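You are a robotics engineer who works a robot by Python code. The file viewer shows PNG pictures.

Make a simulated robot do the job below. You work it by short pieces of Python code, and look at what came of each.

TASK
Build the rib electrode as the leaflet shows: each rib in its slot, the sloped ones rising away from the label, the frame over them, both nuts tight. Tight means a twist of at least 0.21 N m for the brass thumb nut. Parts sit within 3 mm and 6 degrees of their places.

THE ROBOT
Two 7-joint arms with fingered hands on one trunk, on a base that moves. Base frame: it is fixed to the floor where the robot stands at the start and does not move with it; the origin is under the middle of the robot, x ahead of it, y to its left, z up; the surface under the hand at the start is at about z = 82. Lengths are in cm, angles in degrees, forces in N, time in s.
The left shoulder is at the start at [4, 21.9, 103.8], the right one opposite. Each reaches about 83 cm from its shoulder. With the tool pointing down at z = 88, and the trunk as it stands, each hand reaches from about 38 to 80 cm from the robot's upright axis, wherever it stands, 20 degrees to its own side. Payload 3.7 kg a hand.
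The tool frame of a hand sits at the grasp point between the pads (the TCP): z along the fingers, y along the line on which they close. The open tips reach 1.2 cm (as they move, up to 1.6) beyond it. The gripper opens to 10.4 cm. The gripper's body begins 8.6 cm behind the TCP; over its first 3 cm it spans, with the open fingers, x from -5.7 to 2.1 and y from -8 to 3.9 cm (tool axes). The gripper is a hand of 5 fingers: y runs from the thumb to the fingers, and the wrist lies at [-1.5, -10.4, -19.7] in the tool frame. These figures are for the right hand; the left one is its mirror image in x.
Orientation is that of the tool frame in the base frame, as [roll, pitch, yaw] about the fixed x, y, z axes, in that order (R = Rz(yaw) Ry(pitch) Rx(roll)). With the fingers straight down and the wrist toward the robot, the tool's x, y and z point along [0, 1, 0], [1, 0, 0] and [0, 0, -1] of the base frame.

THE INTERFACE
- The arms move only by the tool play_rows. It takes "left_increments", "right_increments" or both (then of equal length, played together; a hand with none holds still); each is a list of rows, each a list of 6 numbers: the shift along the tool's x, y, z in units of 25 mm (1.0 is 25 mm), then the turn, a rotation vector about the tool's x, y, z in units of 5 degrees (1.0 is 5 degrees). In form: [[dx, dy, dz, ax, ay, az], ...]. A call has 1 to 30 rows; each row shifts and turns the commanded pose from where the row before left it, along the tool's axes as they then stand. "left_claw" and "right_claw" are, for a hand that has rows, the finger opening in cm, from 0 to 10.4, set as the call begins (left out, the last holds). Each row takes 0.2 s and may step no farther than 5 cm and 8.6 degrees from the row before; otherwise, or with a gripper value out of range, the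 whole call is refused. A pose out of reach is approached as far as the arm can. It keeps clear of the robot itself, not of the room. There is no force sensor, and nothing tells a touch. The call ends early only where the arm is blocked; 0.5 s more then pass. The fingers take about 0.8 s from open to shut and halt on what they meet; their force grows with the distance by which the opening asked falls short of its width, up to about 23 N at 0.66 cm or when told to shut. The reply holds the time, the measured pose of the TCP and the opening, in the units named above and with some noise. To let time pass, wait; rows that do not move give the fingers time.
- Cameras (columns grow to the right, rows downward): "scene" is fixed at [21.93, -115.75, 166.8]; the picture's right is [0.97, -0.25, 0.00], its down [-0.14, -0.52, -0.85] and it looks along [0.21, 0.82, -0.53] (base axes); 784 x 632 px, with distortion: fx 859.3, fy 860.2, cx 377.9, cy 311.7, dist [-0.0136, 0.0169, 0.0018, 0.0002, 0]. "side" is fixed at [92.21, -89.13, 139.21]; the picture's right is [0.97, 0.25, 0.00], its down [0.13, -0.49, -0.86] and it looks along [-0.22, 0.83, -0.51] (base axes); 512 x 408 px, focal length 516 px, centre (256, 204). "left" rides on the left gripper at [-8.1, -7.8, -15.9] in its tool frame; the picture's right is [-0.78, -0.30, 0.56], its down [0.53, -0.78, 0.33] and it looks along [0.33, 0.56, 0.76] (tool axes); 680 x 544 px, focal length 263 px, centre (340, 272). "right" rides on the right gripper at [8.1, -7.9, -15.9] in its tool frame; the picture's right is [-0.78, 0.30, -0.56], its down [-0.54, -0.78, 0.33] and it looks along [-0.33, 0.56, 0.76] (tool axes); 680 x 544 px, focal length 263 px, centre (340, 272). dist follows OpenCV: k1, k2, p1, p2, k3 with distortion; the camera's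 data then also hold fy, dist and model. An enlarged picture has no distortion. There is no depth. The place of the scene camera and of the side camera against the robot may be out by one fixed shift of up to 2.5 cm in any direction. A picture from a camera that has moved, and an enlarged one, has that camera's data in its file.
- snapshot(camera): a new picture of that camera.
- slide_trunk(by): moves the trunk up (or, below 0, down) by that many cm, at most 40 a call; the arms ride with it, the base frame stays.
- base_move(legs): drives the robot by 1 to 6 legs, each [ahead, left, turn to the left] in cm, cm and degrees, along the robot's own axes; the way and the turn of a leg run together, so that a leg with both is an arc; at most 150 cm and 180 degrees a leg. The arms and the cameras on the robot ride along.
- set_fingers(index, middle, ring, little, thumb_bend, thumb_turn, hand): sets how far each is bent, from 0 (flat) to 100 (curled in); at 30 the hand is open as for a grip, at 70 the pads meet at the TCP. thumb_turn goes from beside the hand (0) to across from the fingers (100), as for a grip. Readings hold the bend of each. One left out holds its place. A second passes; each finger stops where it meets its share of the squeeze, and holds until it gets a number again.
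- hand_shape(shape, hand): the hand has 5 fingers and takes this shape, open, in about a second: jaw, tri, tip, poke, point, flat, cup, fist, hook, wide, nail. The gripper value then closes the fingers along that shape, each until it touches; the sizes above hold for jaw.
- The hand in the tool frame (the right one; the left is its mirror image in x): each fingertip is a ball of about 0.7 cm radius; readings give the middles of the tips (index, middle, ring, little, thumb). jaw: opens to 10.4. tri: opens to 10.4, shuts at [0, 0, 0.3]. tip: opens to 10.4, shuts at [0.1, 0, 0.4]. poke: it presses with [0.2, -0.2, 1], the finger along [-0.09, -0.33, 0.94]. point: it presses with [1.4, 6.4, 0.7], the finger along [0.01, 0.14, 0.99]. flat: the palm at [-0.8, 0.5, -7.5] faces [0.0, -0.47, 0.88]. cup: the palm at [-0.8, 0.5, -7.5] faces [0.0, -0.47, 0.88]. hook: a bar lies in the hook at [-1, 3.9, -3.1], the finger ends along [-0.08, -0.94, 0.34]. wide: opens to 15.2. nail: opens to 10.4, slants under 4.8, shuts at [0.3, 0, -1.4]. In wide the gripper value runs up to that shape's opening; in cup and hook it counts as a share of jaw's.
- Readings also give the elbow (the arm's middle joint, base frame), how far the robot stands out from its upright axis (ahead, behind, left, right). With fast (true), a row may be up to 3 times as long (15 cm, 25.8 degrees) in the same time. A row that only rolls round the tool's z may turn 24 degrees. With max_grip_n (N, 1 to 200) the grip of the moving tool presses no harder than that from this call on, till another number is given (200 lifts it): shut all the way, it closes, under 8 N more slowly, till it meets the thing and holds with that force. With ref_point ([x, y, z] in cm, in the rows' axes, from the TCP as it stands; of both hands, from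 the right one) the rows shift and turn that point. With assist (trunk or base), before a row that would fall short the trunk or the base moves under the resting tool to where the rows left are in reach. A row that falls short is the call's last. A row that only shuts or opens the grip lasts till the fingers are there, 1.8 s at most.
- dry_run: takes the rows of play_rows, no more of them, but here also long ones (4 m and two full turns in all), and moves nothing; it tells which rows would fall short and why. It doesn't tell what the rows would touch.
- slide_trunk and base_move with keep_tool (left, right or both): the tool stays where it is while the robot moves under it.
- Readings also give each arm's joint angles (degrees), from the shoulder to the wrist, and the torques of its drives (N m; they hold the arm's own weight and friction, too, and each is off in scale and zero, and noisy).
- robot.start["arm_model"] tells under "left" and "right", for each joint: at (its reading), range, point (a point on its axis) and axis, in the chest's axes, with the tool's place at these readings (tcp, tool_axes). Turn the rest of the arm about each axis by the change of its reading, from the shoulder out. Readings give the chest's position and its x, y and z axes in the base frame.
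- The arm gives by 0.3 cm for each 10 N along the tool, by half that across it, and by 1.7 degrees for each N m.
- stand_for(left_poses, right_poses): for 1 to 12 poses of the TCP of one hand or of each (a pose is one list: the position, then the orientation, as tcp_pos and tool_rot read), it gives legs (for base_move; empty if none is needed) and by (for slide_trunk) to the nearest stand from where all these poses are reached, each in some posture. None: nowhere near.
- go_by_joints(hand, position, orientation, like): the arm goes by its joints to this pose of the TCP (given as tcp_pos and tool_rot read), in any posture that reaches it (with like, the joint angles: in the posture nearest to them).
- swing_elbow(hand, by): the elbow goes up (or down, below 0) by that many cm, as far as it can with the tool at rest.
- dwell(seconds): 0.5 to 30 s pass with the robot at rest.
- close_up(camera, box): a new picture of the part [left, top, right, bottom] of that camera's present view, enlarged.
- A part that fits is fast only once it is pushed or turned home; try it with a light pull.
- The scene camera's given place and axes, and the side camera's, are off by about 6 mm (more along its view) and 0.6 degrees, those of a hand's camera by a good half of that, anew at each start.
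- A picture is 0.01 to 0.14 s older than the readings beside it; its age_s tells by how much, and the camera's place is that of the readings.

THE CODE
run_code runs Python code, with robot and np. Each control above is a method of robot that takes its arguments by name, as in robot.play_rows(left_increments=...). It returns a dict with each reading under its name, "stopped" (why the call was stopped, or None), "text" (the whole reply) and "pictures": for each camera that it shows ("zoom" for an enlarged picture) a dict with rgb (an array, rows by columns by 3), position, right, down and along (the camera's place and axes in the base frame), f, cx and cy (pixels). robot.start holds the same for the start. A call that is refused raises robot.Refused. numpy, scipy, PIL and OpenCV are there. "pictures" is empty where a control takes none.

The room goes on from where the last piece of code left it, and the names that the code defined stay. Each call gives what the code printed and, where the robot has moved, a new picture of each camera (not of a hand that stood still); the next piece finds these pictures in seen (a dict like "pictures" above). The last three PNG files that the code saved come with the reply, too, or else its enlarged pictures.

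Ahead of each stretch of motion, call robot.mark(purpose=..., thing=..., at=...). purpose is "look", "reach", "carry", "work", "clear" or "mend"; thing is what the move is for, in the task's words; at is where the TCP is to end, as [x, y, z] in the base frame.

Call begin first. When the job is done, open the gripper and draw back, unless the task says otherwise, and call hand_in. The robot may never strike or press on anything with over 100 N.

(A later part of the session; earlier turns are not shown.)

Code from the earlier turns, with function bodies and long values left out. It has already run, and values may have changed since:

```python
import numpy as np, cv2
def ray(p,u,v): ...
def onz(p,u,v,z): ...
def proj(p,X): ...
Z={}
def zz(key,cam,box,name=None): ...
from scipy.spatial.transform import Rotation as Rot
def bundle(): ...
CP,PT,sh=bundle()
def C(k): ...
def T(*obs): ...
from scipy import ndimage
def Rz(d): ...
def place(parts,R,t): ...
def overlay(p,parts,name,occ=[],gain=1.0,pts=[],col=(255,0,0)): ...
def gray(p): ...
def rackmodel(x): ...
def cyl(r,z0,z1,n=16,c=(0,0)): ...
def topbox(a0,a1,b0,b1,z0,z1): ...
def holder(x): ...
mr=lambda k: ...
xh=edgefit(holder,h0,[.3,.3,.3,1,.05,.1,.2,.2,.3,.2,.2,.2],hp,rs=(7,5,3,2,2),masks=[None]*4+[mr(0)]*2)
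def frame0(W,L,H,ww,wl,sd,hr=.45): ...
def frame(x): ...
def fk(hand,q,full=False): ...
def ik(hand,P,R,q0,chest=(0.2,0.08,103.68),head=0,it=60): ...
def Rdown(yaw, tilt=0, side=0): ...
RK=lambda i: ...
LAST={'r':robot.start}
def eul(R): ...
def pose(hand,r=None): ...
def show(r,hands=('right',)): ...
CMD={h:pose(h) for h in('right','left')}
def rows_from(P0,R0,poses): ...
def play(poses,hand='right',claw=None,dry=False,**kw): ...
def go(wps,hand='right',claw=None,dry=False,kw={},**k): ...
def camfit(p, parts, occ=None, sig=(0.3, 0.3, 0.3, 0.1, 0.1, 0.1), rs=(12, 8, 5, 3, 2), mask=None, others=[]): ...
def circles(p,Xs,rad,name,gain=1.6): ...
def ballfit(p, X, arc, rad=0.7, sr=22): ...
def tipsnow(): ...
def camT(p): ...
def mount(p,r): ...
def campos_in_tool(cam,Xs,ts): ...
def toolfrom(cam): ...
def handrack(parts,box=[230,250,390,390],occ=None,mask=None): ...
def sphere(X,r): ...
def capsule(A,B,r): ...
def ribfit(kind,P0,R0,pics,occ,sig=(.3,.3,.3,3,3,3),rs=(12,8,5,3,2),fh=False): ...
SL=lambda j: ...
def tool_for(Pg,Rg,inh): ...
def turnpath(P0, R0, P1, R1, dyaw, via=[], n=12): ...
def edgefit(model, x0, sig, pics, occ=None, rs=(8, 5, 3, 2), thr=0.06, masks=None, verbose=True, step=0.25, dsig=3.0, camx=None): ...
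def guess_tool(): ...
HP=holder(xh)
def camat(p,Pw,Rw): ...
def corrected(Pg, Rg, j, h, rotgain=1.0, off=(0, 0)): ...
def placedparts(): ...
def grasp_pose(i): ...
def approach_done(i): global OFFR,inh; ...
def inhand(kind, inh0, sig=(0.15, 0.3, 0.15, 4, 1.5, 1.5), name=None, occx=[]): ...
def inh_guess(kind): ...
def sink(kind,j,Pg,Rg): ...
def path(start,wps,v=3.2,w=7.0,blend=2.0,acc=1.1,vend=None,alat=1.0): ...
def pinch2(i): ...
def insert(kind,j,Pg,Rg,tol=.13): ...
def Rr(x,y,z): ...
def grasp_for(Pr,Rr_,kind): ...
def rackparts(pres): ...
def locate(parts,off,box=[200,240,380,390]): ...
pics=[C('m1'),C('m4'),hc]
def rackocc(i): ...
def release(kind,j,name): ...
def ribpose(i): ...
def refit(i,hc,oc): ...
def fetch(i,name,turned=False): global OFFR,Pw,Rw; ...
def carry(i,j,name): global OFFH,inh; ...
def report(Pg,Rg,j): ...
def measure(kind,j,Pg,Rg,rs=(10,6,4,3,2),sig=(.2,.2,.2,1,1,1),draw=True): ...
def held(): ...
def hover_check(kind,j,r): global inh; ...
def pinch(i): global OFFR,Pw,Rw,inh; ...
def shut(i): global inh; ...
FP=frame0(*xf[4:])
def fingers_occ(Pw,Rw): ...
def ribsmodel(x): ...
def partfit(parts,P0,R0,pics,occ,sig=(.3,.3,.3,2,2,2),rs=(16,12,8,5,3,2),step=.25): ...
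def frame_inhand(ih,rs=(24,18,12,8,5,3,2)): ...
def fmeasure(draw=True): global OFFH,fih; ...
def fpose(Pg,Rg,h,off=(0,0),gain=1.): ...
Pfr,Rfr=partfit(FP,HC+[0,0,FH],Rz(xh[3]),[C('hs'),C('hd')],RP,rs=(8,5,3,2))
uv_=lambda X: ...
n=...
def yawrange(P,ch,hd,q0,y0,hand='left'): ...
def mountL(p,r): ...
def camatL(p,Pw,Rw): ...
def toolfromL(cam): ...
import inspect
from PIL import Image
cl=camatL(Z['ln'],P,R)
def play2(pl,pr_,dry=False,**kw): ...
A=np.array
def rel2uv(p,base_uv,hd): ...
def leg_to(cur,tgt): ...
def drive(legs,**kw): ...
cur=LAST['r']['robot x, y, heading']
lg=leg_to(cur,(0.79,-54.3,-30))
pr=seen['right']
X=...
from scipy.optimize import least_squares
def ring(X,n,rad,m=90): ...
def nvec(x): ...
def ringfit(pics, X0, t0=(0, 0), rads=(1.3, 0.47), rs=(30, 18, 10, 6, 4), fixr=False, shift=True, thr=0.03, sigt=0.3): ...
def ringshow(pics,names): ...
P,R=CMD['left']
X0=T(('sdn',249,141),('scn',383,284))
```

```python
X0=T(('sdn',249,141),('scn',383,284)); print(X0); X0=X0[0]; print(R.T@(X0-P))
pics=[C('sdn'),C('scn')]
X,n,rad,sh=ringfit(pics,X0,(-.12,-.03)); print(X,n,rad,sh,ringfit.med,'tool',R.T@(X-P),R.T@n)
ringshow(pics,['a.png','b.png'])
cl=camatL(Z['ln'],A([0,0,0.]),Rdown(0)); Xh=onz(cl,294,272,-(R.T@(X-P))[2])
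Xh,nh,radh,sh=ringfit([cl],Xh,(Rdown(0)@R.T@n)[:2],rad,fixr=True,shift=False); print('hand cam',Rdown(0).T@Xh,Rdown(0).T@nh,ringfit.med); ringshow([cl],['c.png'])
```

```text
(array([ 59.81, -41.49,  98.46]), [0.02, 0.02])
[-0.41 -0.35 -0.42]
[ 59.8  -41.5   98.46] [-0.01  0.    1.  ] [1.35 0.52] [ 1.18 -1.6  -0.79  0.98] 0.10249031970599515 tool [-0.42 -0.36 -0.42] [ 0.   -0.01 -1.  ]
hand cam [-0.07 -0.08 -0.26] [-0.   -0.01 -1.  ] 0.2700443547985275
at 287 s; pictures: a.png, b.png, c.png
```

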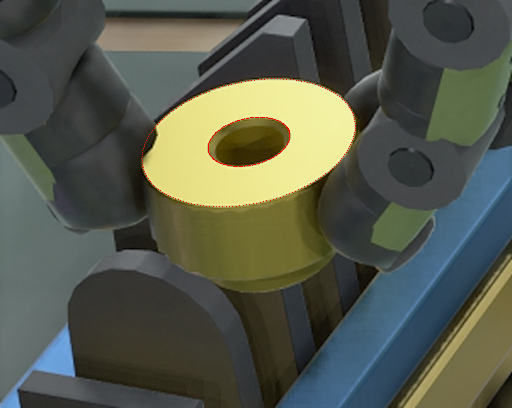

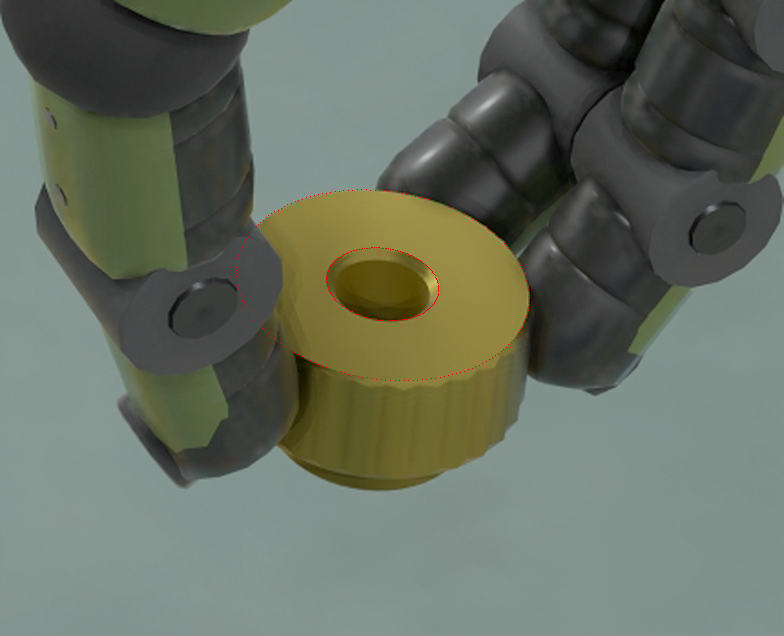

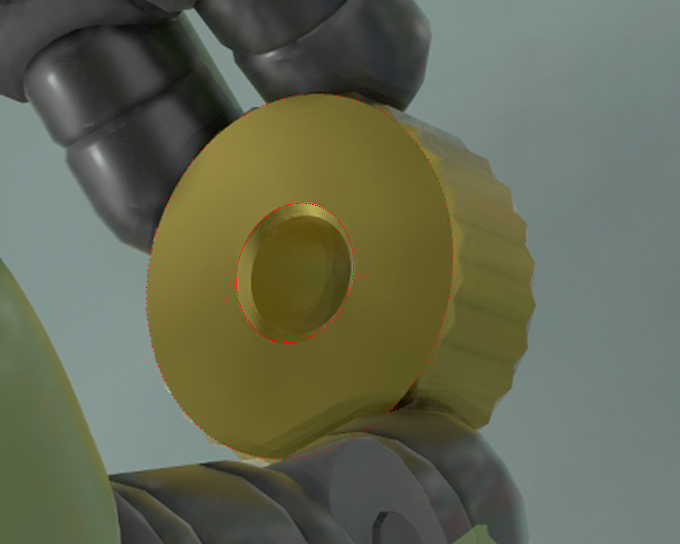

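```python
cN=A([0.04,-0.2,-0.3])
R=CMD['left'][1]; CMD['left']=(X-R@cN,R); print(CMD['left'][0])
def nutpose(Xtop,yaw,c=None):
    R=Rdown(yaw); return (A(Xtop,float)-R@(cN if c is None else c),R)
SF=A([52.65,-19.23,87.53]); SN=A([52.55,-39.95,87.53])
chD=A([0.75,-54.3,116.8])
q=LAST['r']['left_joint angles']
for y0 in (80,100,120):
    wp=[nutpose([54.5,-21.5,97],y0-15),nutpose(SF+[0,0,3.0],y0)]
    pp=path(CMD['left'],wp,v=3.2,blend=4); qq=q
    for Pp,Rp in pp: qq,e,ea,el=ik('left',Pp,Rp,qq,chest=chD,head=-29.7,it=15)
    print(y0,len(pp),np.round(qq),np.round(el))
    rows=rows_from(*CMD['left'],pp)+[[0,0,0,0,0,4.0]]*(30-len(pp))
    d=robot.dry_run(left_increments=rows); print(d['text'][:420].split('\n')[0])
for yw in range(120,-301,-30):
    qq,e,ea,el=ik('left',SF+[0,0,1],Rdown(yw),qq,chest=chD,head=-29.7,it=25); print(yw,np.round(qq),round(e,2),np.round(el))
```

```text
[ 60.01 -41.49  98.16]
80 13 [ 31.  98. -51. 115.  61. -95. 133.] [ 30.  -9. 120.]
every row is in reach
100 16 [  64.   91.  -78.  107.   66. -108.  145.] [ 32. -10. 117.]
every row is in reach
120 19 [  85.   87.  -97.   98.   76. -113.  160.] [ 34. -12. 116.]
every row is in reach
120 [  80.   86.  -95.   97.   75. -110.  161.] 0.0 [ 34. -12. 116.]
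90 [  68.   92.  -86.  111.   61. -102.  140.] 0.0 [ 31. -10. 117.]
60 [ 59. 102. -82. 120.  49. -84. 119.] 0.0 [ 27.  -8. 119.]
30 [ 54. 111. -83. 123.  42. -57.  97.] 0.0 [ 23.  -7. 123.]
0 [ 44. 118. -82. 119.  47. -26.  68.] 0.0 [ 21.  -8. 126.]
-30 [  0. 124. -64. 108.  55.  18.  51.] 0.0 [ 29. -14. 133.]
-60 [-10. 121. -57.  94.  28.  41.  55.] 0.0 [ 32. -15. 132.]
-90 [-13. 114. -45.  80.   2.  60.  53.] 0.0 [ 33. -14. 128.]
-120 [-23. 106. -22.  70. -24.  79.  47.] 0.0 [ 34. -13. 124.]
-150 [-43. 111.  -4.  67. -32.  88.  26.] 0.0 [ 38. -16. 124.]
-180 [-47. 119.  -3.  72. -41.  87.   6.] 0.0 [ 40. -19. 126.]
-210 [-44. 121.  -3.  83. -58.  84.  -8.] 0.0 [ 39. -20. 127.]
-240 [-36. 120.  -6.  97. -79.  80. -18.] 0.0 [ 38. -18. 128.]
-270 [ -24.  117.  -16.  111. -101.   74.  -30.] 0.0 [ 35. -16. 129.]
-300 [  -8.  118.  -34.  120. -122.   62.  -44.] 0.0 [ 32. -14. 130.]
at 287 s; pictures: scene, side
```

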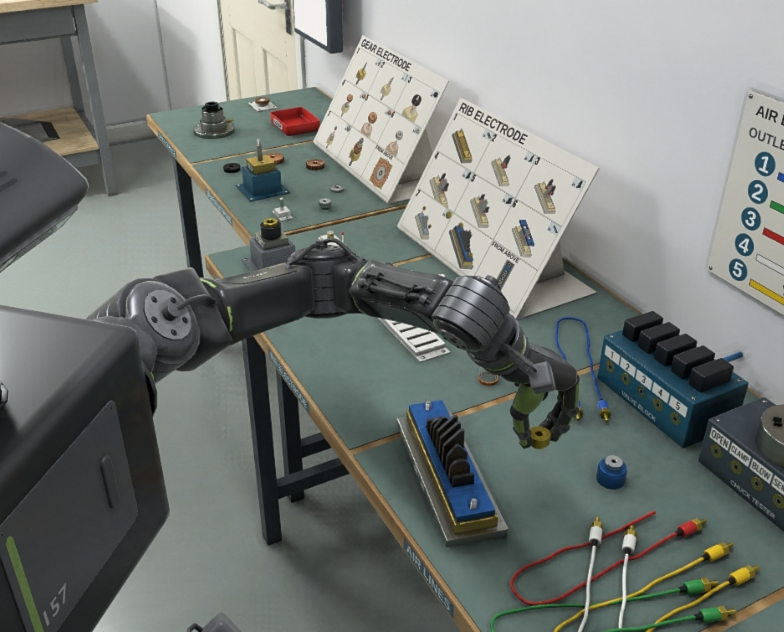

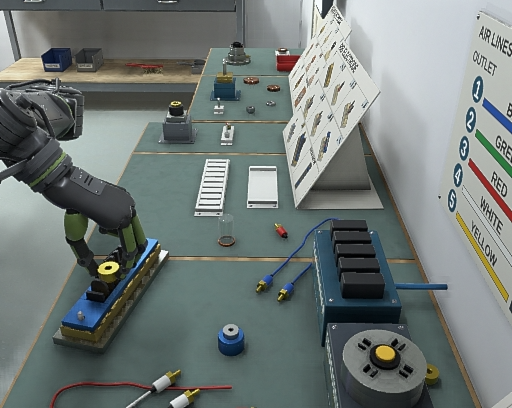

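```python
robot.mark(purpose='carry',thing='first brass thumb nut',at=[52.8,-19.1,89.0])
r=go([nutpose([53.5,-20.5,96.5],28),nutpose(SF+[0,0,4.5],30),nutpose(SF+[0,0,2.45],30)],hand='left',v=3.2,blend=3.5,vend=.6)
def zbox(cam,X,w):
    p=CAM0[cam]; u,v=proj(p,X); h=w*.8
    return [int(u-w/2),int(v-h/2),int(u-w/2)+w,int(v-h/2)+int(h)]
CAM0={}
for c in ('scene','side'):
    p=dict(robot.snapshot(camera=c)['pictures'][c]); p['cam']=c; CAM0[c]=C(p)
zz('sdn','side',zbox('side',SF+[0,0,1],45)); zz('scn','scene',zbox('scene',SF+[0,0,1],55)); zz('ln','left',[312,292,402,364])
print(r['text'])
```

```text
left t 290.8 [52.89, -18.68, 89.74] [-179.9, 0.3, 120.0] w 1.95 q [30.9, 115.9, -67.4, 123.7, 43.0, -49.2, 105.0] stopped None
  rows 14 meas-cmd [0.05 0.48 0.06] [-0.31 -0.06 -0.  ]
time: 290.8
left_tcp_pos: [52.89, -18.68, 89.74]
left_tool_rot: [-179.9, 0.3, 120.0]
left_grip_width: 1.95
left_shape: tri
left_bend: [64.0, 65.0, 100.0, 100.0, 59.0, 100.0]
left_fingertips: [[-0.91, 1.53, 0.42], [0.86, 1.5, 0.41], [2.55, -0.42, -6.59], [3.68, -0.65, -7.04], [0.03, -2.07, 0.24]]
left_joint angles: [30.9, 115.9, -67.4, 123.7, 43.0, -49.2, 105.0]
left_joint torques: [2.24, 11.22, 5.61, -0.72, -0.55, -0.24, -0.03]
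left_elbow: [24.71, -9.09, 127.96]
right_tcp_pos: [29.12, -91.27, 107.47]
right_tool_rot: [170.3, 0.3, 75.0]
right_grip_width: 7.16
right_shape: jaw
right_bend: [43.0, 43.0, 43.0, 43.0, 43.0, 99.0]
right_fingertips: [[0.64, 4.25, 0.39], [-1.14, 4.19, 0.39], [-2.68, 4.25, 0.11], [-4.3, 4.48, -1.34], [0.06, -4.35, 0.34]]
right_joint angles: [91.4, 63.8, -72.7, 134.2, -115.4, 76.6, -122.7]
right_joint torques: [10.31, -0.65, 5.93, -0.8, -0.66, -0.57, 0.06]
right_elbow: [-6.54, -106.85, 118.23]
left joints allow a turn about the tool's z of: [360.0, -100.0]
trunk travel left (down, up): [-40.9, 6.3]
robot x, y, heading: [0.56, -54.27, -29.7]
stands out: [49.9, 33.9, 62.1, 56.0]
chest position: [0.83, -53.92, 117.19]
chest axes: [[0.8674, -0.4975, -0.0005], [0.4975, 0.8674, -0.0009], [0.0008, 0.0005, 1.0]]
at 291 s; pictures: scene, left, side, sdn.png, scn.png, ln.png
```

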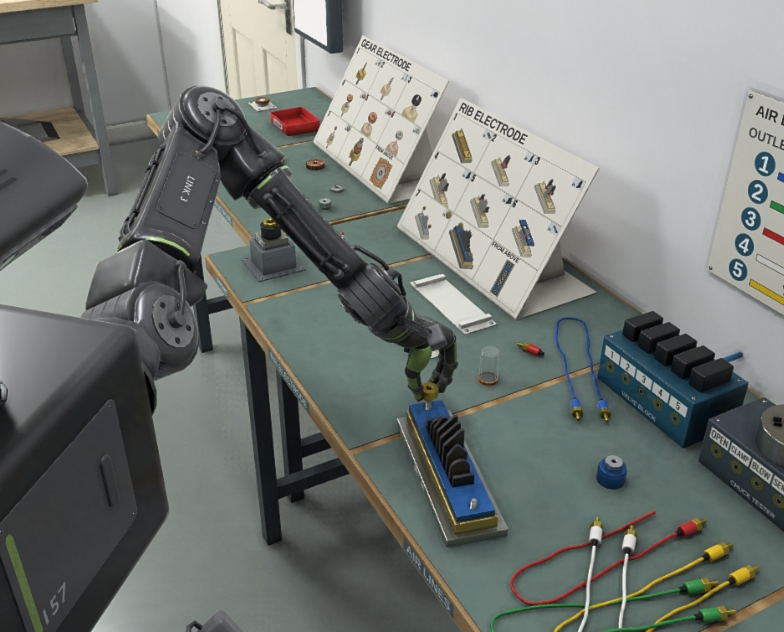

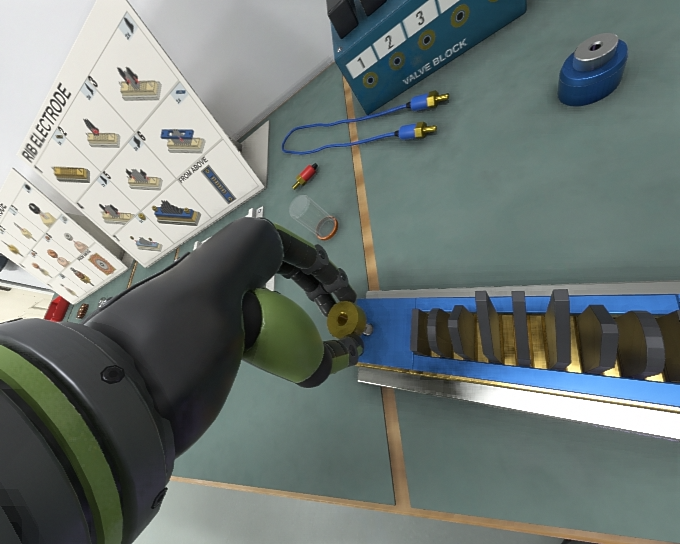

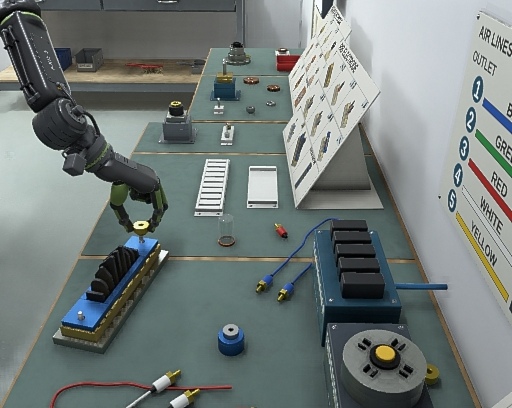

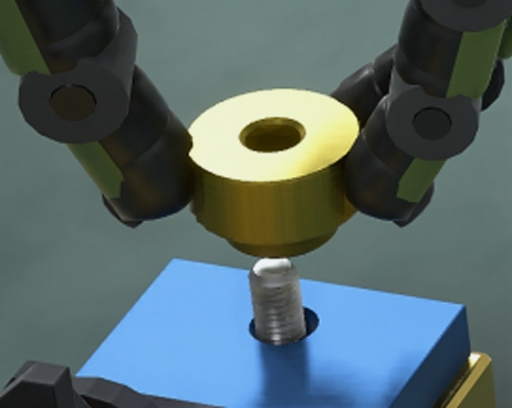

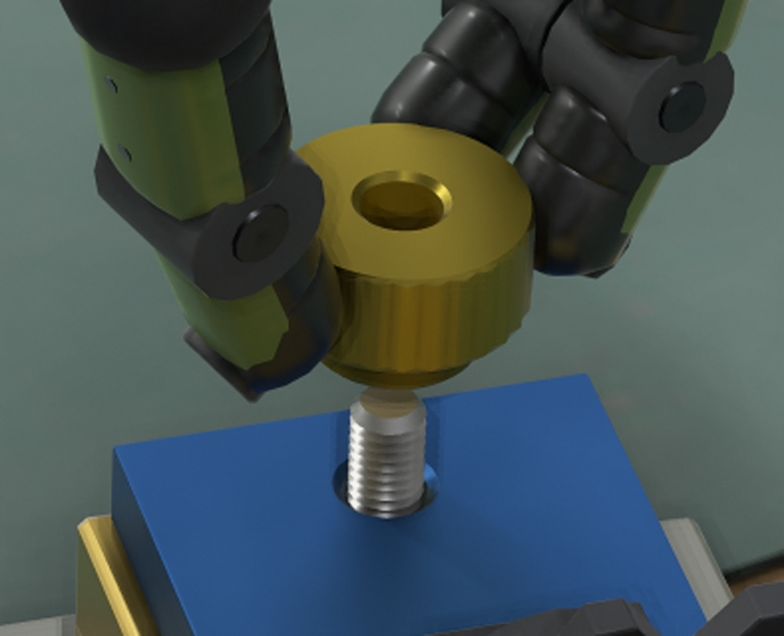

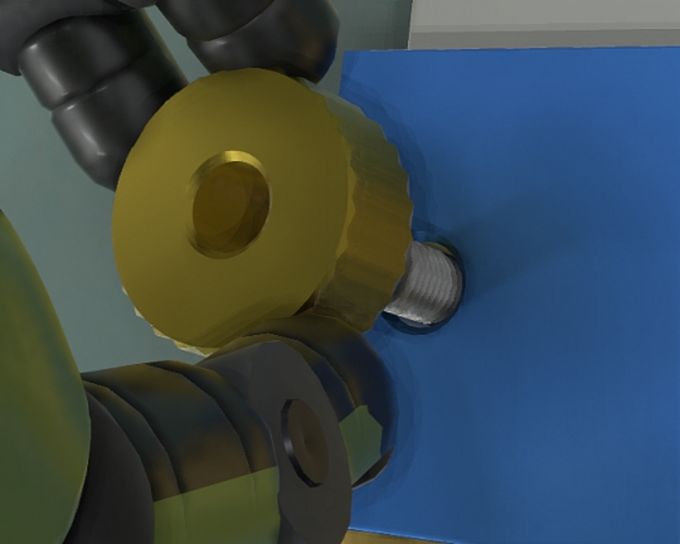

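```python
def nutfit(a,b,ks=('sdn','scn')):
    X0,e=T((ks[0],*a),(ks[1],*b))
    X,n,rad,sh=ringfit([C(k) for k in ks],X0,rads=(1.35,.52),fixr=True,rs=(12,8,5,3))
    print('nut',np.round(X,3),'tilt',np.round(np.degrees(n[:2]),1),'sh',sh,'med',round(ringfit.med,2)); return X,n
X,n=nutfit((272,134),(402,200))
print(T(('sdn',273,266),('scn',388,403)))
for k in ('sdn','scn'): print(k,proj(C(k),SF),proj(C(k),SF-[0,0,1.1]),proj(C(k),X),proj(C(k),X-n*2.45))
cl=camatL(Z['ln'],A([0,0,0.]),Rdown(0)); Xh0=onz(cl,230,205,.26)
Xh,nh,radh,sh=ringfit([cl],Xh0,(0,0),(1.35,.52),fixr=True,shift=False); print('hand cam',Rdown(0).T@Xh,Rdown(0).T@nh,ringfit.med)
```

```text
nut [ 52.79 -18.94  89.88] tilt [1.7 0.7] sh [-1.18 -1.3   0.71  0.61] med 0.03
(array([ 52.63, -19.24,  87.5 ]), [0.03, 0.03])
sdn [274.01 266.38] [281.79 322.58] [273.22 135.65] [285.69 263.33]
scn [389.74 397.05] [386.98 479.58] [400.42 199.44] [388.46 388.48]
hand cam [-0.05  0.01 -0.23] [-0.01  0.03 -1.  ] 0.17657524367637595
at 291 s; pictures: none, as the robot has not moved
```

```python
SF=A([52.64,-19.235,87.51])
def upright(n):
    ax=np.cross(n,[0,0,1]); return Rot.from_rotvec(ax).as_matrix()
cN=A([0.02,-0.14,-0.27])
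R=CMD['left'][1]; CMD['left']=(X-R@cN,R)
R1=upright(n)@R
r=go([(SF+[0,0,2.2]-R1@cN,R1),(SF+[0,0,1.5]-R1@cN,R1)],hand='left',v=.4,blend=.2)
print(r['left_joint torques'],r['left_fingertips'])
zz('sdn','side',zbox('side',SF+[0,0,1],45)); zz('scn','scene',zbox('scene',SF+[0,0,1],55)); zz('ln','left',[312,292,402,364])
def nutfit2(Xg,ks=('sdn','scn'),n0=(0,0),rs=(20,12,8,5,3)):
    X,n,rad,sh=ringfit([C(k) for k in ks],A(Xg,float),n0,rads=(1.35,.52),fixr=True,rs=rs)
    print('nut',np.round(X,3),'tilt',np.round(np.degrees(n[:2]),1),'sh',sh,'med',round(ringfit.med,2)); return X,n
X,n=nutfit2(SF+[0,0,1.6])
```

```text
left t 292.3 [52.74, -19.12, 88.74] [178.3, 0.3, 120.0] w 1.85 q [31.5, 114.4, -69.4, 125.1, 37.3, -51.3, 109.4] stopped None
  rows 3 meas-cmd [-0.04  0.06 -0.  ] [-0.14  0.05  0.  ]
[2.37, 10.96, 5.42, 0.51, -0.56, -0.16, 0.11] [[-0.91, 1.53, 0.42], [0.87, 1.34, 0.37], [2.55, -0.42, -6.59], [3.68, -0.65, -7.04], [-0.15, -2.13, 0.31]]
nut [ 52.56 -19.33  89.01] tilt [-0.3 -1.5] sh [-0.51 -1.05  0.03  1.04] med 0.11
at 292 s; pictures: scene, left, side, sdn.png, scn.png, ln.png
```

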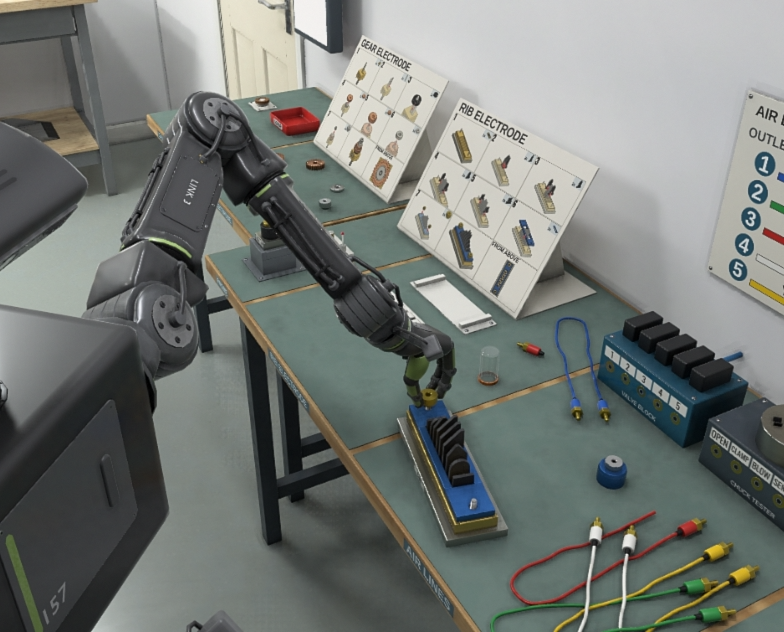

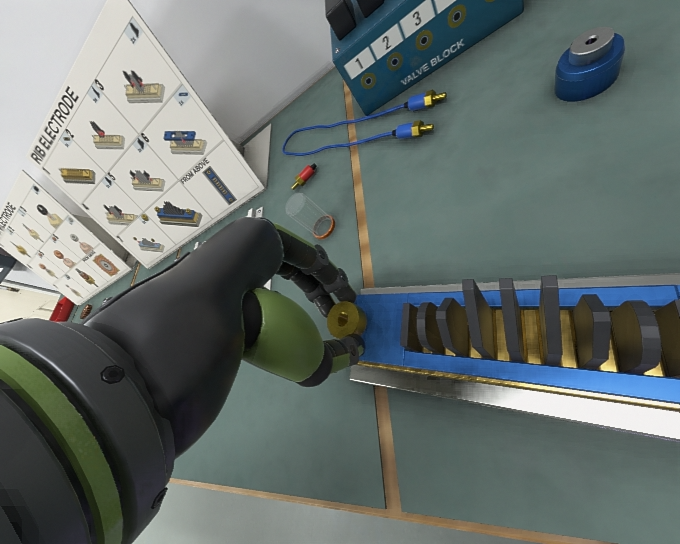

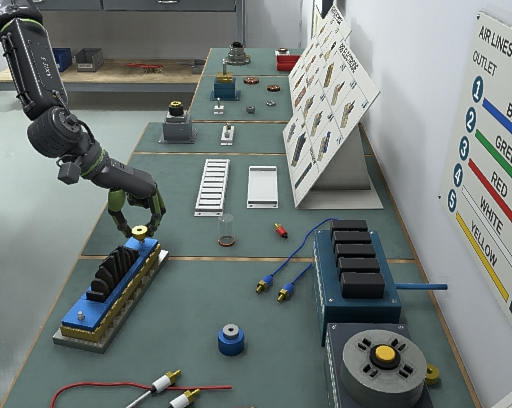

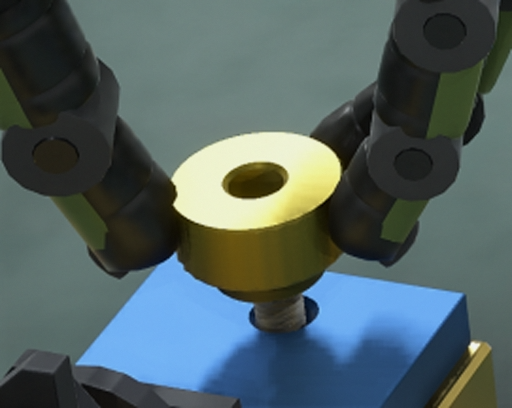

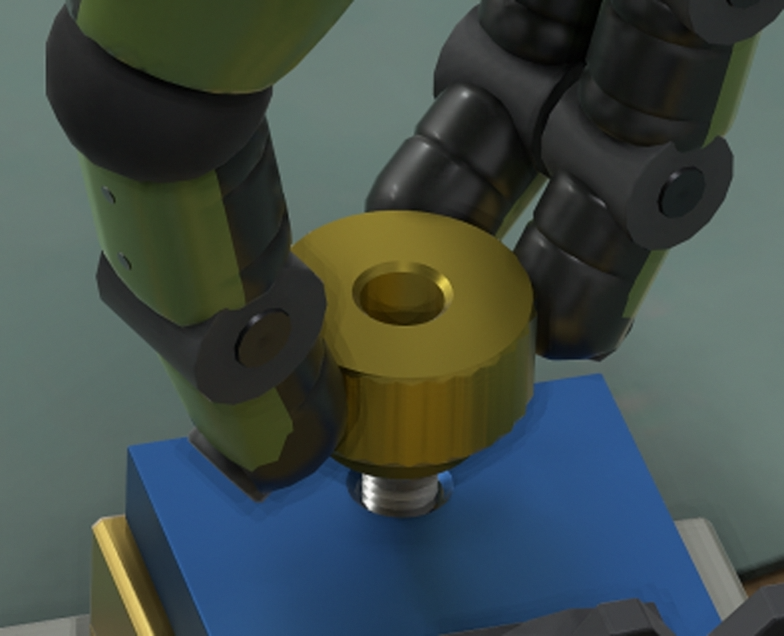

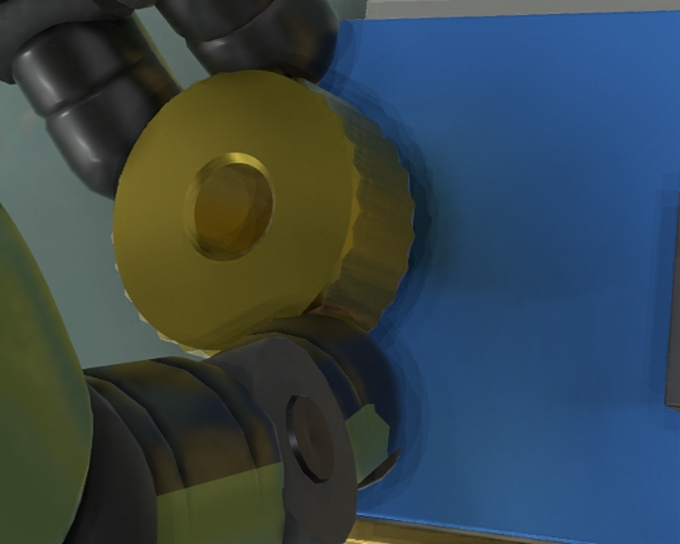

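```python
robot.mark(purpose='work',thing='first brass thumb nut',at=[52.7,-19.2,87.9])
R=CMD['left'][1]; CMD['left']=(X-R@cN,R)
def ease(total,vmax,acc):
    # cumulative angles of a smooth stroke, at most vmax per row
    n=2
    while True:
        w=np.minimum(np.minimum(np.arange(1,n+1),np.arange(n,0,-1))*acc,vmax)
        if w.sum()>=abs(total): break
        n+=1
    return np.cumsum(w)/w.sum()*total
Rt=Rz(-30)@upright(n*[.6,.6,1])@R     # tool orientation at yaw 0 that keeps the nut upright
print(eul(Rt))
def twist(S,y0,y1,z0,z1,Rt,off=lambda y:np.zeros(3),vmax=8.2,acc=4.2,zin=None):
    out=[]; an=ease(y1-y0,vmax,acc)
    for i,a in enumerate(an):
        s=a/(y1-y0); Ry=Rz(y0+a)@Rt; z=z0+(z1-z0)*s
        if zin is not None and i<2: z+=(zin-z0)*(2-i)/3
        out.append((A([S[0],S[1],z])+off(y0+a)-Ry@cN,Ry))
    return out
r=play(twist(SF,30,-60,88.83,88.80,Rt,zin=89.01),hand='left')
def look(S,z,yaw=None):
    print(LAST['r']['left_joint torques'],LAST['r']['left_fingertips'][:2],LAST['r']['left_fingertips'][4])
    zz('sdn','side',BX['side']); zz('scn','scene',BX['scene']); zz('ln','left',[312,292,402,364])
BX={c:zbox(c,SF+[0,0,1],w) for c,w in (('side',45),('scene',55))}
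look(SF,88.9)
X,n=nutfit2(SF+[0,0,1.4])
```

```text
[178.81   0.88  90.  ]
left t 295.0 [52.7, -19.04, 88.62] [178.7, 1.0, 29.7] w 1.86 q [11.1, 115.7, -65.2, 93.0, 5.8, 39.3, 71.0] stopped None
  rows 12 meas-cmd [0.01 0.33 0.09] [-0.16  0.05 -0.3 ]
[2.33, 14.75, 4.31, -2.59, 0.24, 0.25, 0.0] [[-0.91, 1.53, 0.42], [0.87, 1.34, 0.37]] [-0.15, -2.13, 0.31]
nut [ 52.63 -18.99  88.77] tilt [-1.5  0.9] sh [ 3.15 -4.36 -1.17  3.19] med 0.26
at 295 s; pictures: scene, left, side, sdn.png, scn.png, ln.png
```

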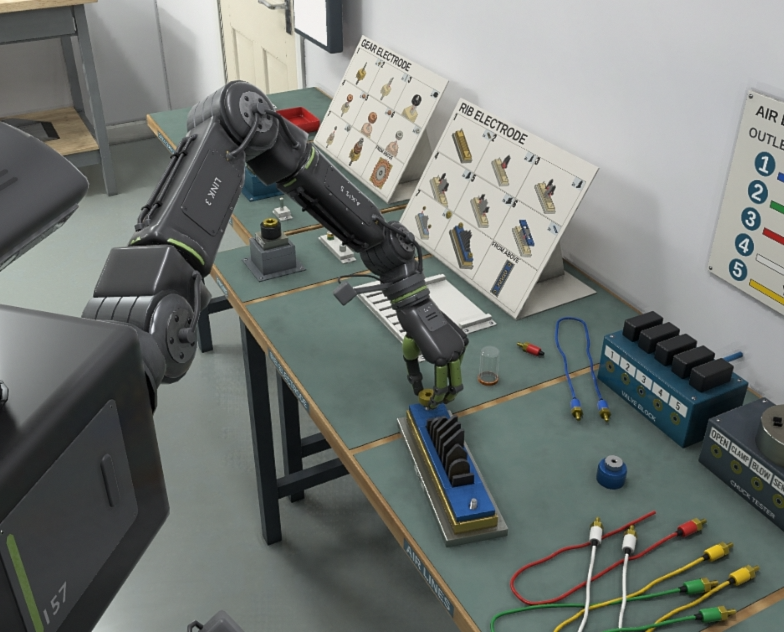

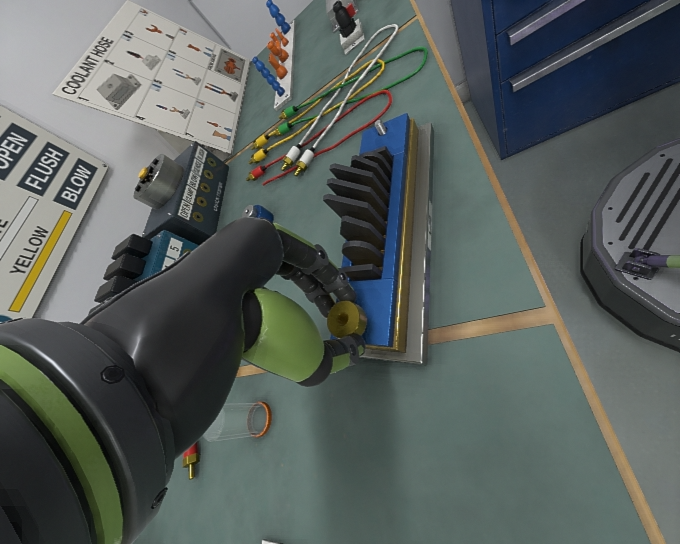

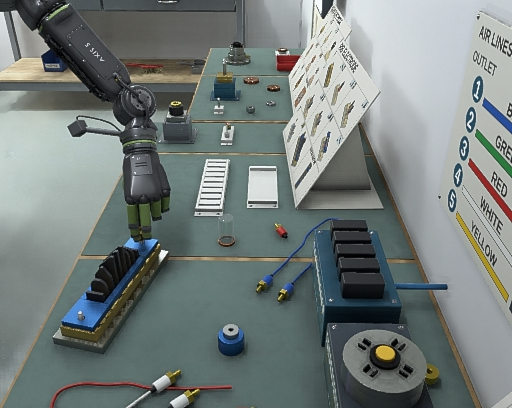

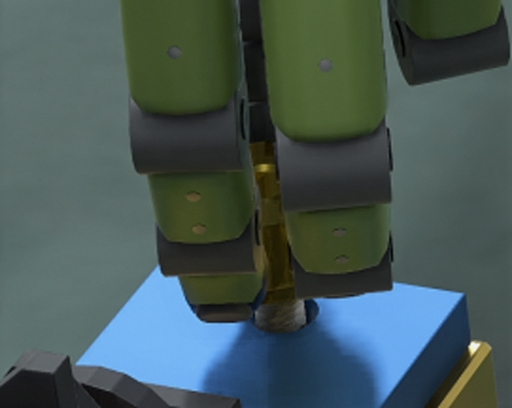

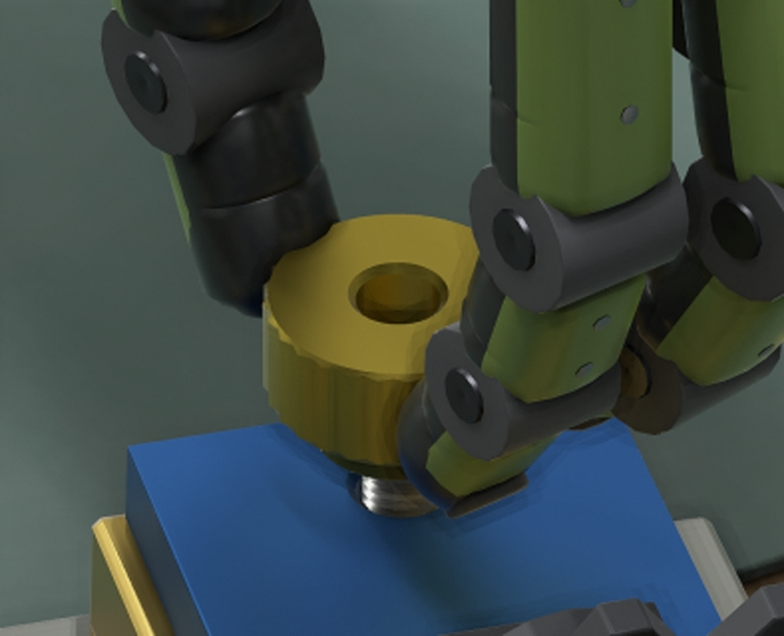

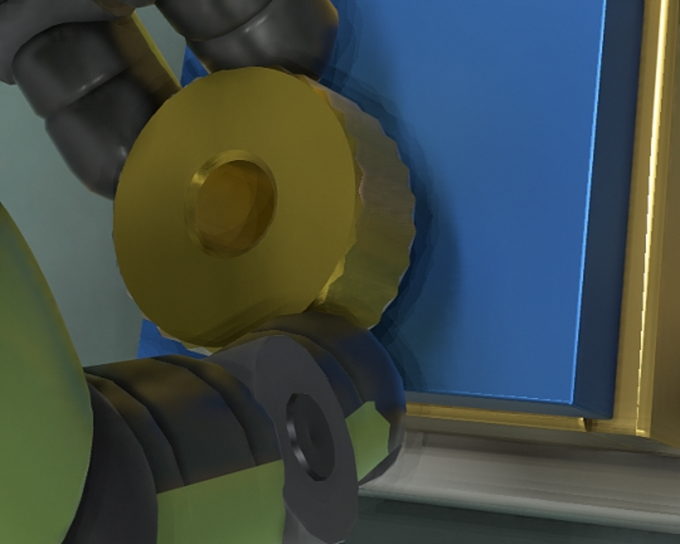

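```python
def nutscene(z0,S=SF,k='scn'):
    Xs,ns,rad,sh=ringfit([C(k)],A([S[0],S[1],z0]),rads=(1.35,.52),fixr=True,shift=False,rs=(20,12,8,5,3),sigt=.05)
    uv=proj(C(k),Xs); o,d=ray(C(k),*uv); e=A([S[0],S[1]])+ns[:2]*1.5
    t=((e-o[:2])@d[:2])/(d[:2]@d[:2]); Y=o+t*d
    print(k,'px',np.round(uv,1),'on axis',np.round(Y,3),'tilt',np.round(np.degrees(ns[:2]),1),'med',round(ringfit.med,2)); return Y,ns
Y,ns=nutscene(88.95)
def nuthand(k='ln'):
    cl=camatL(Z[k],A([0,0,0.]),Rdown(0)); Xh0=Rdown(0)@A([-.05,0,-.24])
    Xh,nh,radh,sh=ringfit([cl],Xh0,(0,0),(1.35,.52),fixr=True,shift=False); print('hand cam',np.round(Rdown(0).T@Xh,3),np.round(np.degrees(Rdown(0).T@nh)[:2],1),round(ringfit.med,2)); return Rdown(0).T@Xh,Rdown(0).T@nh
ch_,nh=nuthand()
print(type(FP),len(FP),Pfr,eul(Rfr),xh)
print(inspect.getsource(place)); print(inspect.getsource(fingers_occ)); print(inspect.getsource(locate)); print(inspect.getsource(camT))
```

```text
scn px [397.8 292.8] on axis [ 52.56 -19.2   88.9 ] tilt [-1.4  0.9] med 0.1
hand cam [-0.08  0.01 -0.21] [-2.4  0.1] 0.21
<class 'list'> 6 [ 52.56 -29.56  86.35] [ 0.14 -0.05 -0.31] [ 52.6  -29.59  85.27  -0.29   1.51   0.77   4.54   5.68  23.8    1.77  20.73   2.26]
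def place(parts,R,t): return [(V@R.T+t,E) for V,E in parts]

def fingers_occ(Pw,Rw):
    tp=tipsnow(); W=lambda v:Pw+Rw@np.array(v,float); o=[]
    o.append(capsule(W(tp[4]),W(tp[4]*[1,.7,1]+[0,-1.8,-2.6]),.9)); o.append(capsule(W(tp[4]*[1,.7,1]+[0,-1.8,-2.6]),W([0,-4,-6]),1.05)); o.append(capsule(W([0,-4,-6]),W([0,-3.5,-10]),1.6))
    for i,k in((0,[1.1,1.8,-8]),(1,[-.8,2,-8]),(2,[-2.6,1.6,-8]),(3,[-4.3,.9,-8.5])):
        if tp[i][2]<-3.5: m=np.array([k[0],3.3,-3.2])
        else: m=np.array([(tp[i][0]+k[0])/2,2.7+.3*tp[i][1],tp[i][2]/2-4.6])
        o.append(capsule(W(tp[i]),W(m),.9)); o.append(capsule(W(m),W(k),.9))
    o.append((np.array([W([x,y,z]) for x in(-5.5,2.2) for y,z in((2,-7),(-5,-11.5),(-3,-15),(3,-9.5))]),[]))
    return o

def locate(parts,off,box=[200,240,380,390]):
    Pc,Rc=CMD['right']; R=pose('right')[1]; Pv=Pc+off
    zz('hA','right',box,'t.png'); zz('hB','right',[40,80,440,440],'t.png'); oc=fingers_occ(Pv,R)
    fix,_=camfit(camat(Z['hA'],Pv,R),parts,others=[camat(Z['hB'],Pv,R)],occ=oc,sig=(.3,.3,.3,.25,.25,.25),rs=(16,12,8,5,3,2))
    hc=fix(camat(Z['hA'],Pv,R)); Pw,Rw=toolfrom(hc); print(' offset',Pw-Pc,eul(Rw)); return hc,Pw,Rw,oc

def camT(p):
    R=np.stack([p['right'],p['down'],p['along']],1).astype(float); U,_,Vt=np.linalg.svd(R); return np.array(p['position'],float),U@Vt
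at 295 s; pictures: none, as the robot has not moved
```

```python
ASM=place(FP,Rfr,Pfr)+place(HP,Rz(xh[3]),xh[:3])
def occL(Pw,Rw,tp):
    W=lambda v:Pw+Rw@A(v,float); o=[]; m_=A([-1,1,1]); tp=A(tp)*m_
    Wm=lambda v:W(A(v,float)*m_)
    o.append(capsule(Wm(tp[4]),Wm(tp[4]*[1,.7,1]+[0,-1.8,-2.6]),1.)); o.append(capsule(Wm(tp[4]*[1,.7,1]+[0,-1.8,-2.6]),Wm([0,-4,-6]),1.15)); o.append(capsule(Wm([0,-4,-6]),Wm([0,-3.5,-10]),1.7))
    for i,k in((0,[1.1,1.8,-8]),(1,[-.8,2,-8]),(2,[-2.6,1.6,-8]),(3,[-4.3,.9,-8.5])):
        m=A([k[0],3.3,-3.2]) if tp[i][2]<-3.5 else A([(tp[i][0]+k[0])/2,2.7+.3*tp[i][1],tp[i][2]/2-4.6])
        o.append(capsule(Wm(tp[i]),Wm(m),1.)); o.append(capsule(Wm(m),Wm(k),1.))
    o.append((A([Wm([x,y,z]) for x in(-5.5,2.2) for y,z in((2,-7),(-5,-11.5),(-3,-15),(3,-9.5))]),[]))
    return o
def locL(S,ztop,off=np.zeros(3),boxes=([280,200,480,400],[250,90,680,434]),name='t.png'):
    Pc,Rc=CMD['left']; Pv=Pc+off; R=Rc
    zz('hA','left',boxes[0],'t.png'); zz('hB','left',boxes[1],'t.png')
    oc=occL(Pv,R,LAST['r']['left_fingertips'])+[cyl(1.5,ztop-1.8,ztop,12,S[:2])]+[(A([[x,y,z] for x in (50.4,54.8) for y in (-36,-23.2) for z in (86.4,89.)]+[[54.8,y,91.7] for y in (-31.5,-27.7)]),[])]
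    fix,_=camfit(camatL(Z['hA'],Pv,R),ASM,others=[camatL(Z['hB'],Pv,R)],occ=oc,sig=(.3,.3,.3,.3,.3,.3),rs=(16,12,8,5,3,2))
    hc=fix(camatL(Z['hA'],Pv,R)); Pw,Rw=toolfromL(hc)
    print(' hand - cmd',np.round(Pw-Pc,3),np.round(np.degrees(Rot.from_matrix(Rw@Rc.T).as_rotvec()),2),'sd',edgefit.sd)
    overlay(hc,ASM,name,occ=oc,gain=1.3); return hc,Pw,Rw
hc,Pw,Rw=locL(SF,88.9)
print('nut by hand cam',Pw+Rw@ch_, np.degrees(Rw@nh)[:2])
```

```text
edgefit n [142, 278] med 0.27
 camfit [-0.06  0.22  0.14  0.02 -0.   -0.37]
 hand - cmd [-0.08  0.15  0.14] [ 0.02 -0.   -0.37] sd [0.09 0.07 0.1  0.19 0.26 0.11]
nut by hand cam [ 52.55 -19.26  88.89] [-1.85  0.21]
at 295 s; pictures: t.png
```

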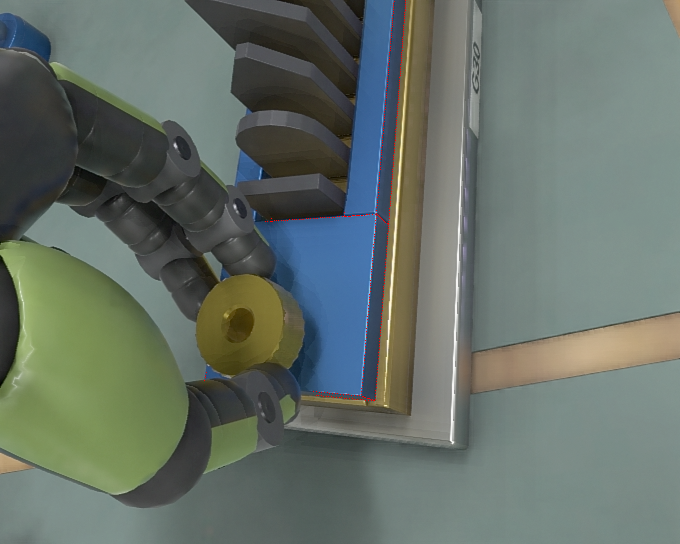

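```python
Rt=upright(Rdown(0)@(nh*[.7,.7,1]))@Rdown(0); print(eul(Rt))
ps=twist(SF+[.05,0,0],-60,-280,88.78,88.70,Rt)
d=play(ps,hand='left',dry=True)
if 'short' not in d['text']:
    r=play(ps,hand='left'); look(SF,88.8); Y,ns=nutscene(88.85); Y2,ns2=nutscene(88.85,k='sdn'); ch_,nh=nuthand()
    print([l for l in r['text'].split('\n') if 'allow' in l])
```

```text
[179.94   1.66  90.  ]
28 rows: every row is in reach
left fingertips at the last pose, as now bent (base frame): [[54.0, -17.5, 88.2], [52.2, -17.4, 88.2], [50.1, -18.8, 95.1], [48.9, -18.8, 95.5], [52.6, -20.9, 88.3]]
left t 300.9 [52.74, -18.69, 88.66] [-180.0, 1.6, 170.0] w 1.93 q [45.9, 97.4, -66.6, 115.8, -122.7, 93.8, -45.1] stopped None
  rows 28 meas-cmd [-0.    0.41  0.23] [-0.04  0.07 -0.  ]
[4.79, 9.93, 6.85, -0.44, -1.65, 0.02, 0.21] [[-0.94, 1.4, 0.41], [0.79, 1.23, 0.32]] [-0.14, -2.2, 0.26]
scn px [428.2 290.7] on axis [ 52.86 -19.26  88.92] tilt [-0.4  1.8] med 0.49
sdn px [268.4 185.7] on axis [ 52.78 -19.34  88.96] tilt [ 2.4 -5.8] med 0.47
hand cam [-0.23 -0.16 -0.27] [-13.   -0.3] 0.22
["left joints allow a turn about the tool's z of: [210.0, -360.0]"]
at 301 s; pictures: scene, left, side, sdn.png, scn.png, ln.png
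```

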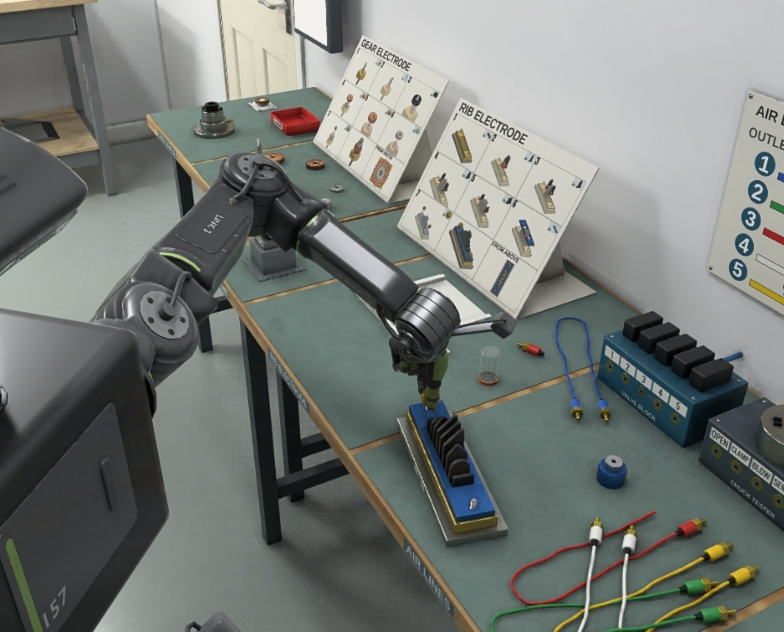

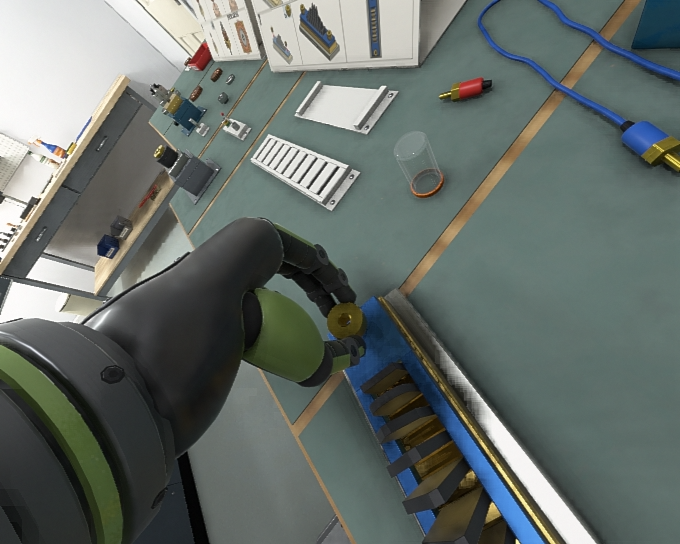

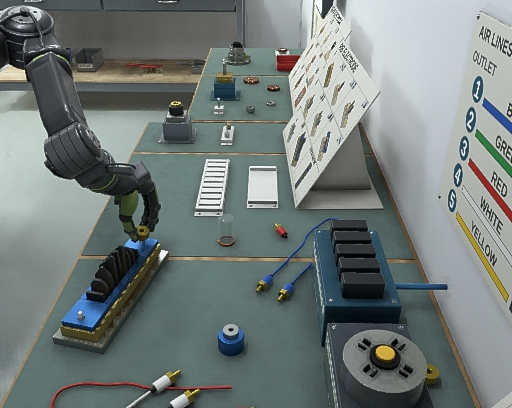

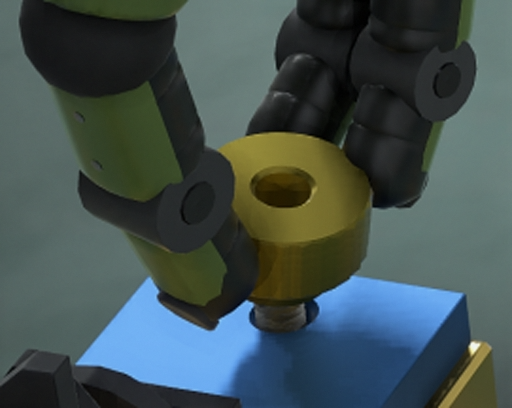

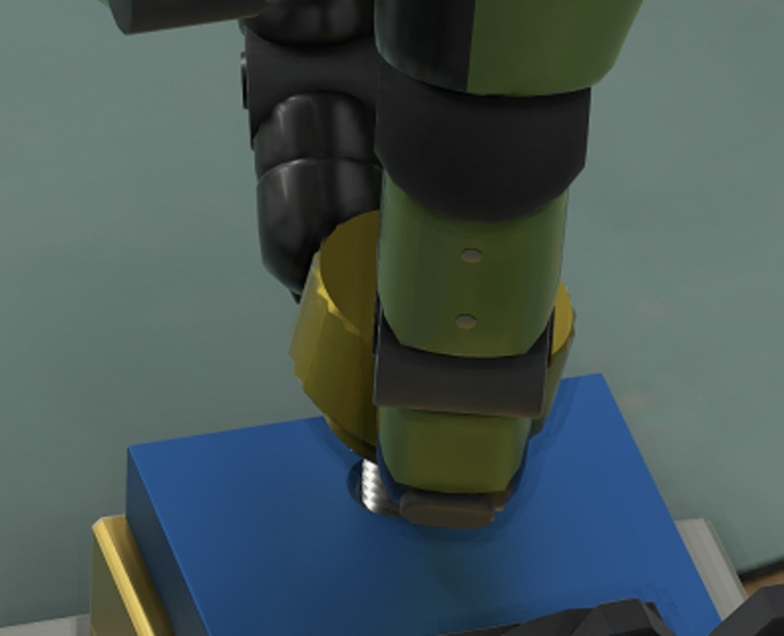

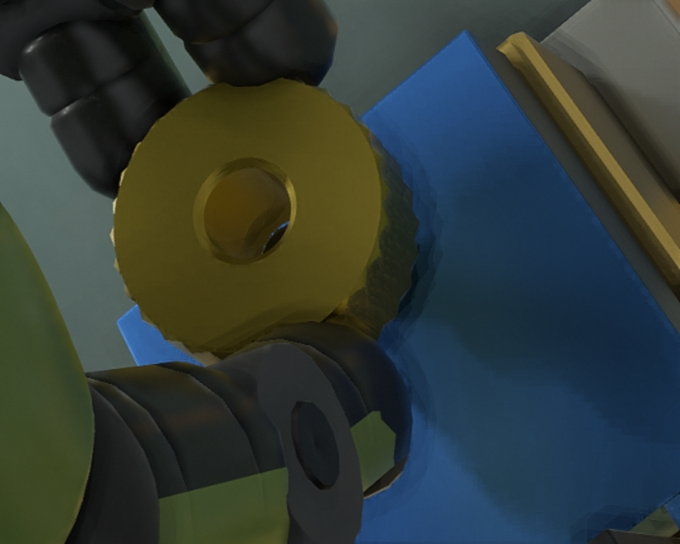

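```python
hc,Pw,Rw=locL(SF,88.9,boxes=([280,200,480,400],[250,200,600,544]))
Xn=Pw+Rw@ch_; nn=Rw@nh; print('nut by hand cam',Xn,np.degrees(nn[:2]),'bottom',Xn-1.78*nn,'at stud top',Xn-nn*(Xn[2]-87.51)/nn[2])
X0=onz(C('sdn'),283,187,Xn[2]); Xs,ns,rad,sh=ringfit([C('sdn')],X0,nn[:2],rads=(1.35,.52),fixr=True,shift=False,rs=(12,8,5,3)); print(onz(C('sdn'),*proj(C('sdn'),Xs),Xn[2]),np.degrees(ns[:2]))
zz('stN','scene',zbox('scene',SN-[0,0,.5],20),'a.png'); zz('stN2','side',zbox('side',SN-[0,0,.5],20),'b.png')
zz('ln2','left',[330,308,360,332],'c.png')
```

```text
edgefit n [83, 180] med 0.31
 camfit [-0.17  0.03  0.21 -0.29  0.06 -0.15]
 hand - cmd [-0.16 -0.04  0.17] [-0.29  0.06 -0.15] sd [0.06 0.07 0.16 0.11 0.11 0.09]
nut by hand cam [ 52.77 -19.33  88.88] [11.17 -2.06] bottom [ 52.43 -19.27  87.14] at stud top [ 52.5  -19.28  87.51]
[ 52.95 -19.18  88.88] [12.02 -2.56]
at 301 s; pictures: a.png, b.png, c.png
```

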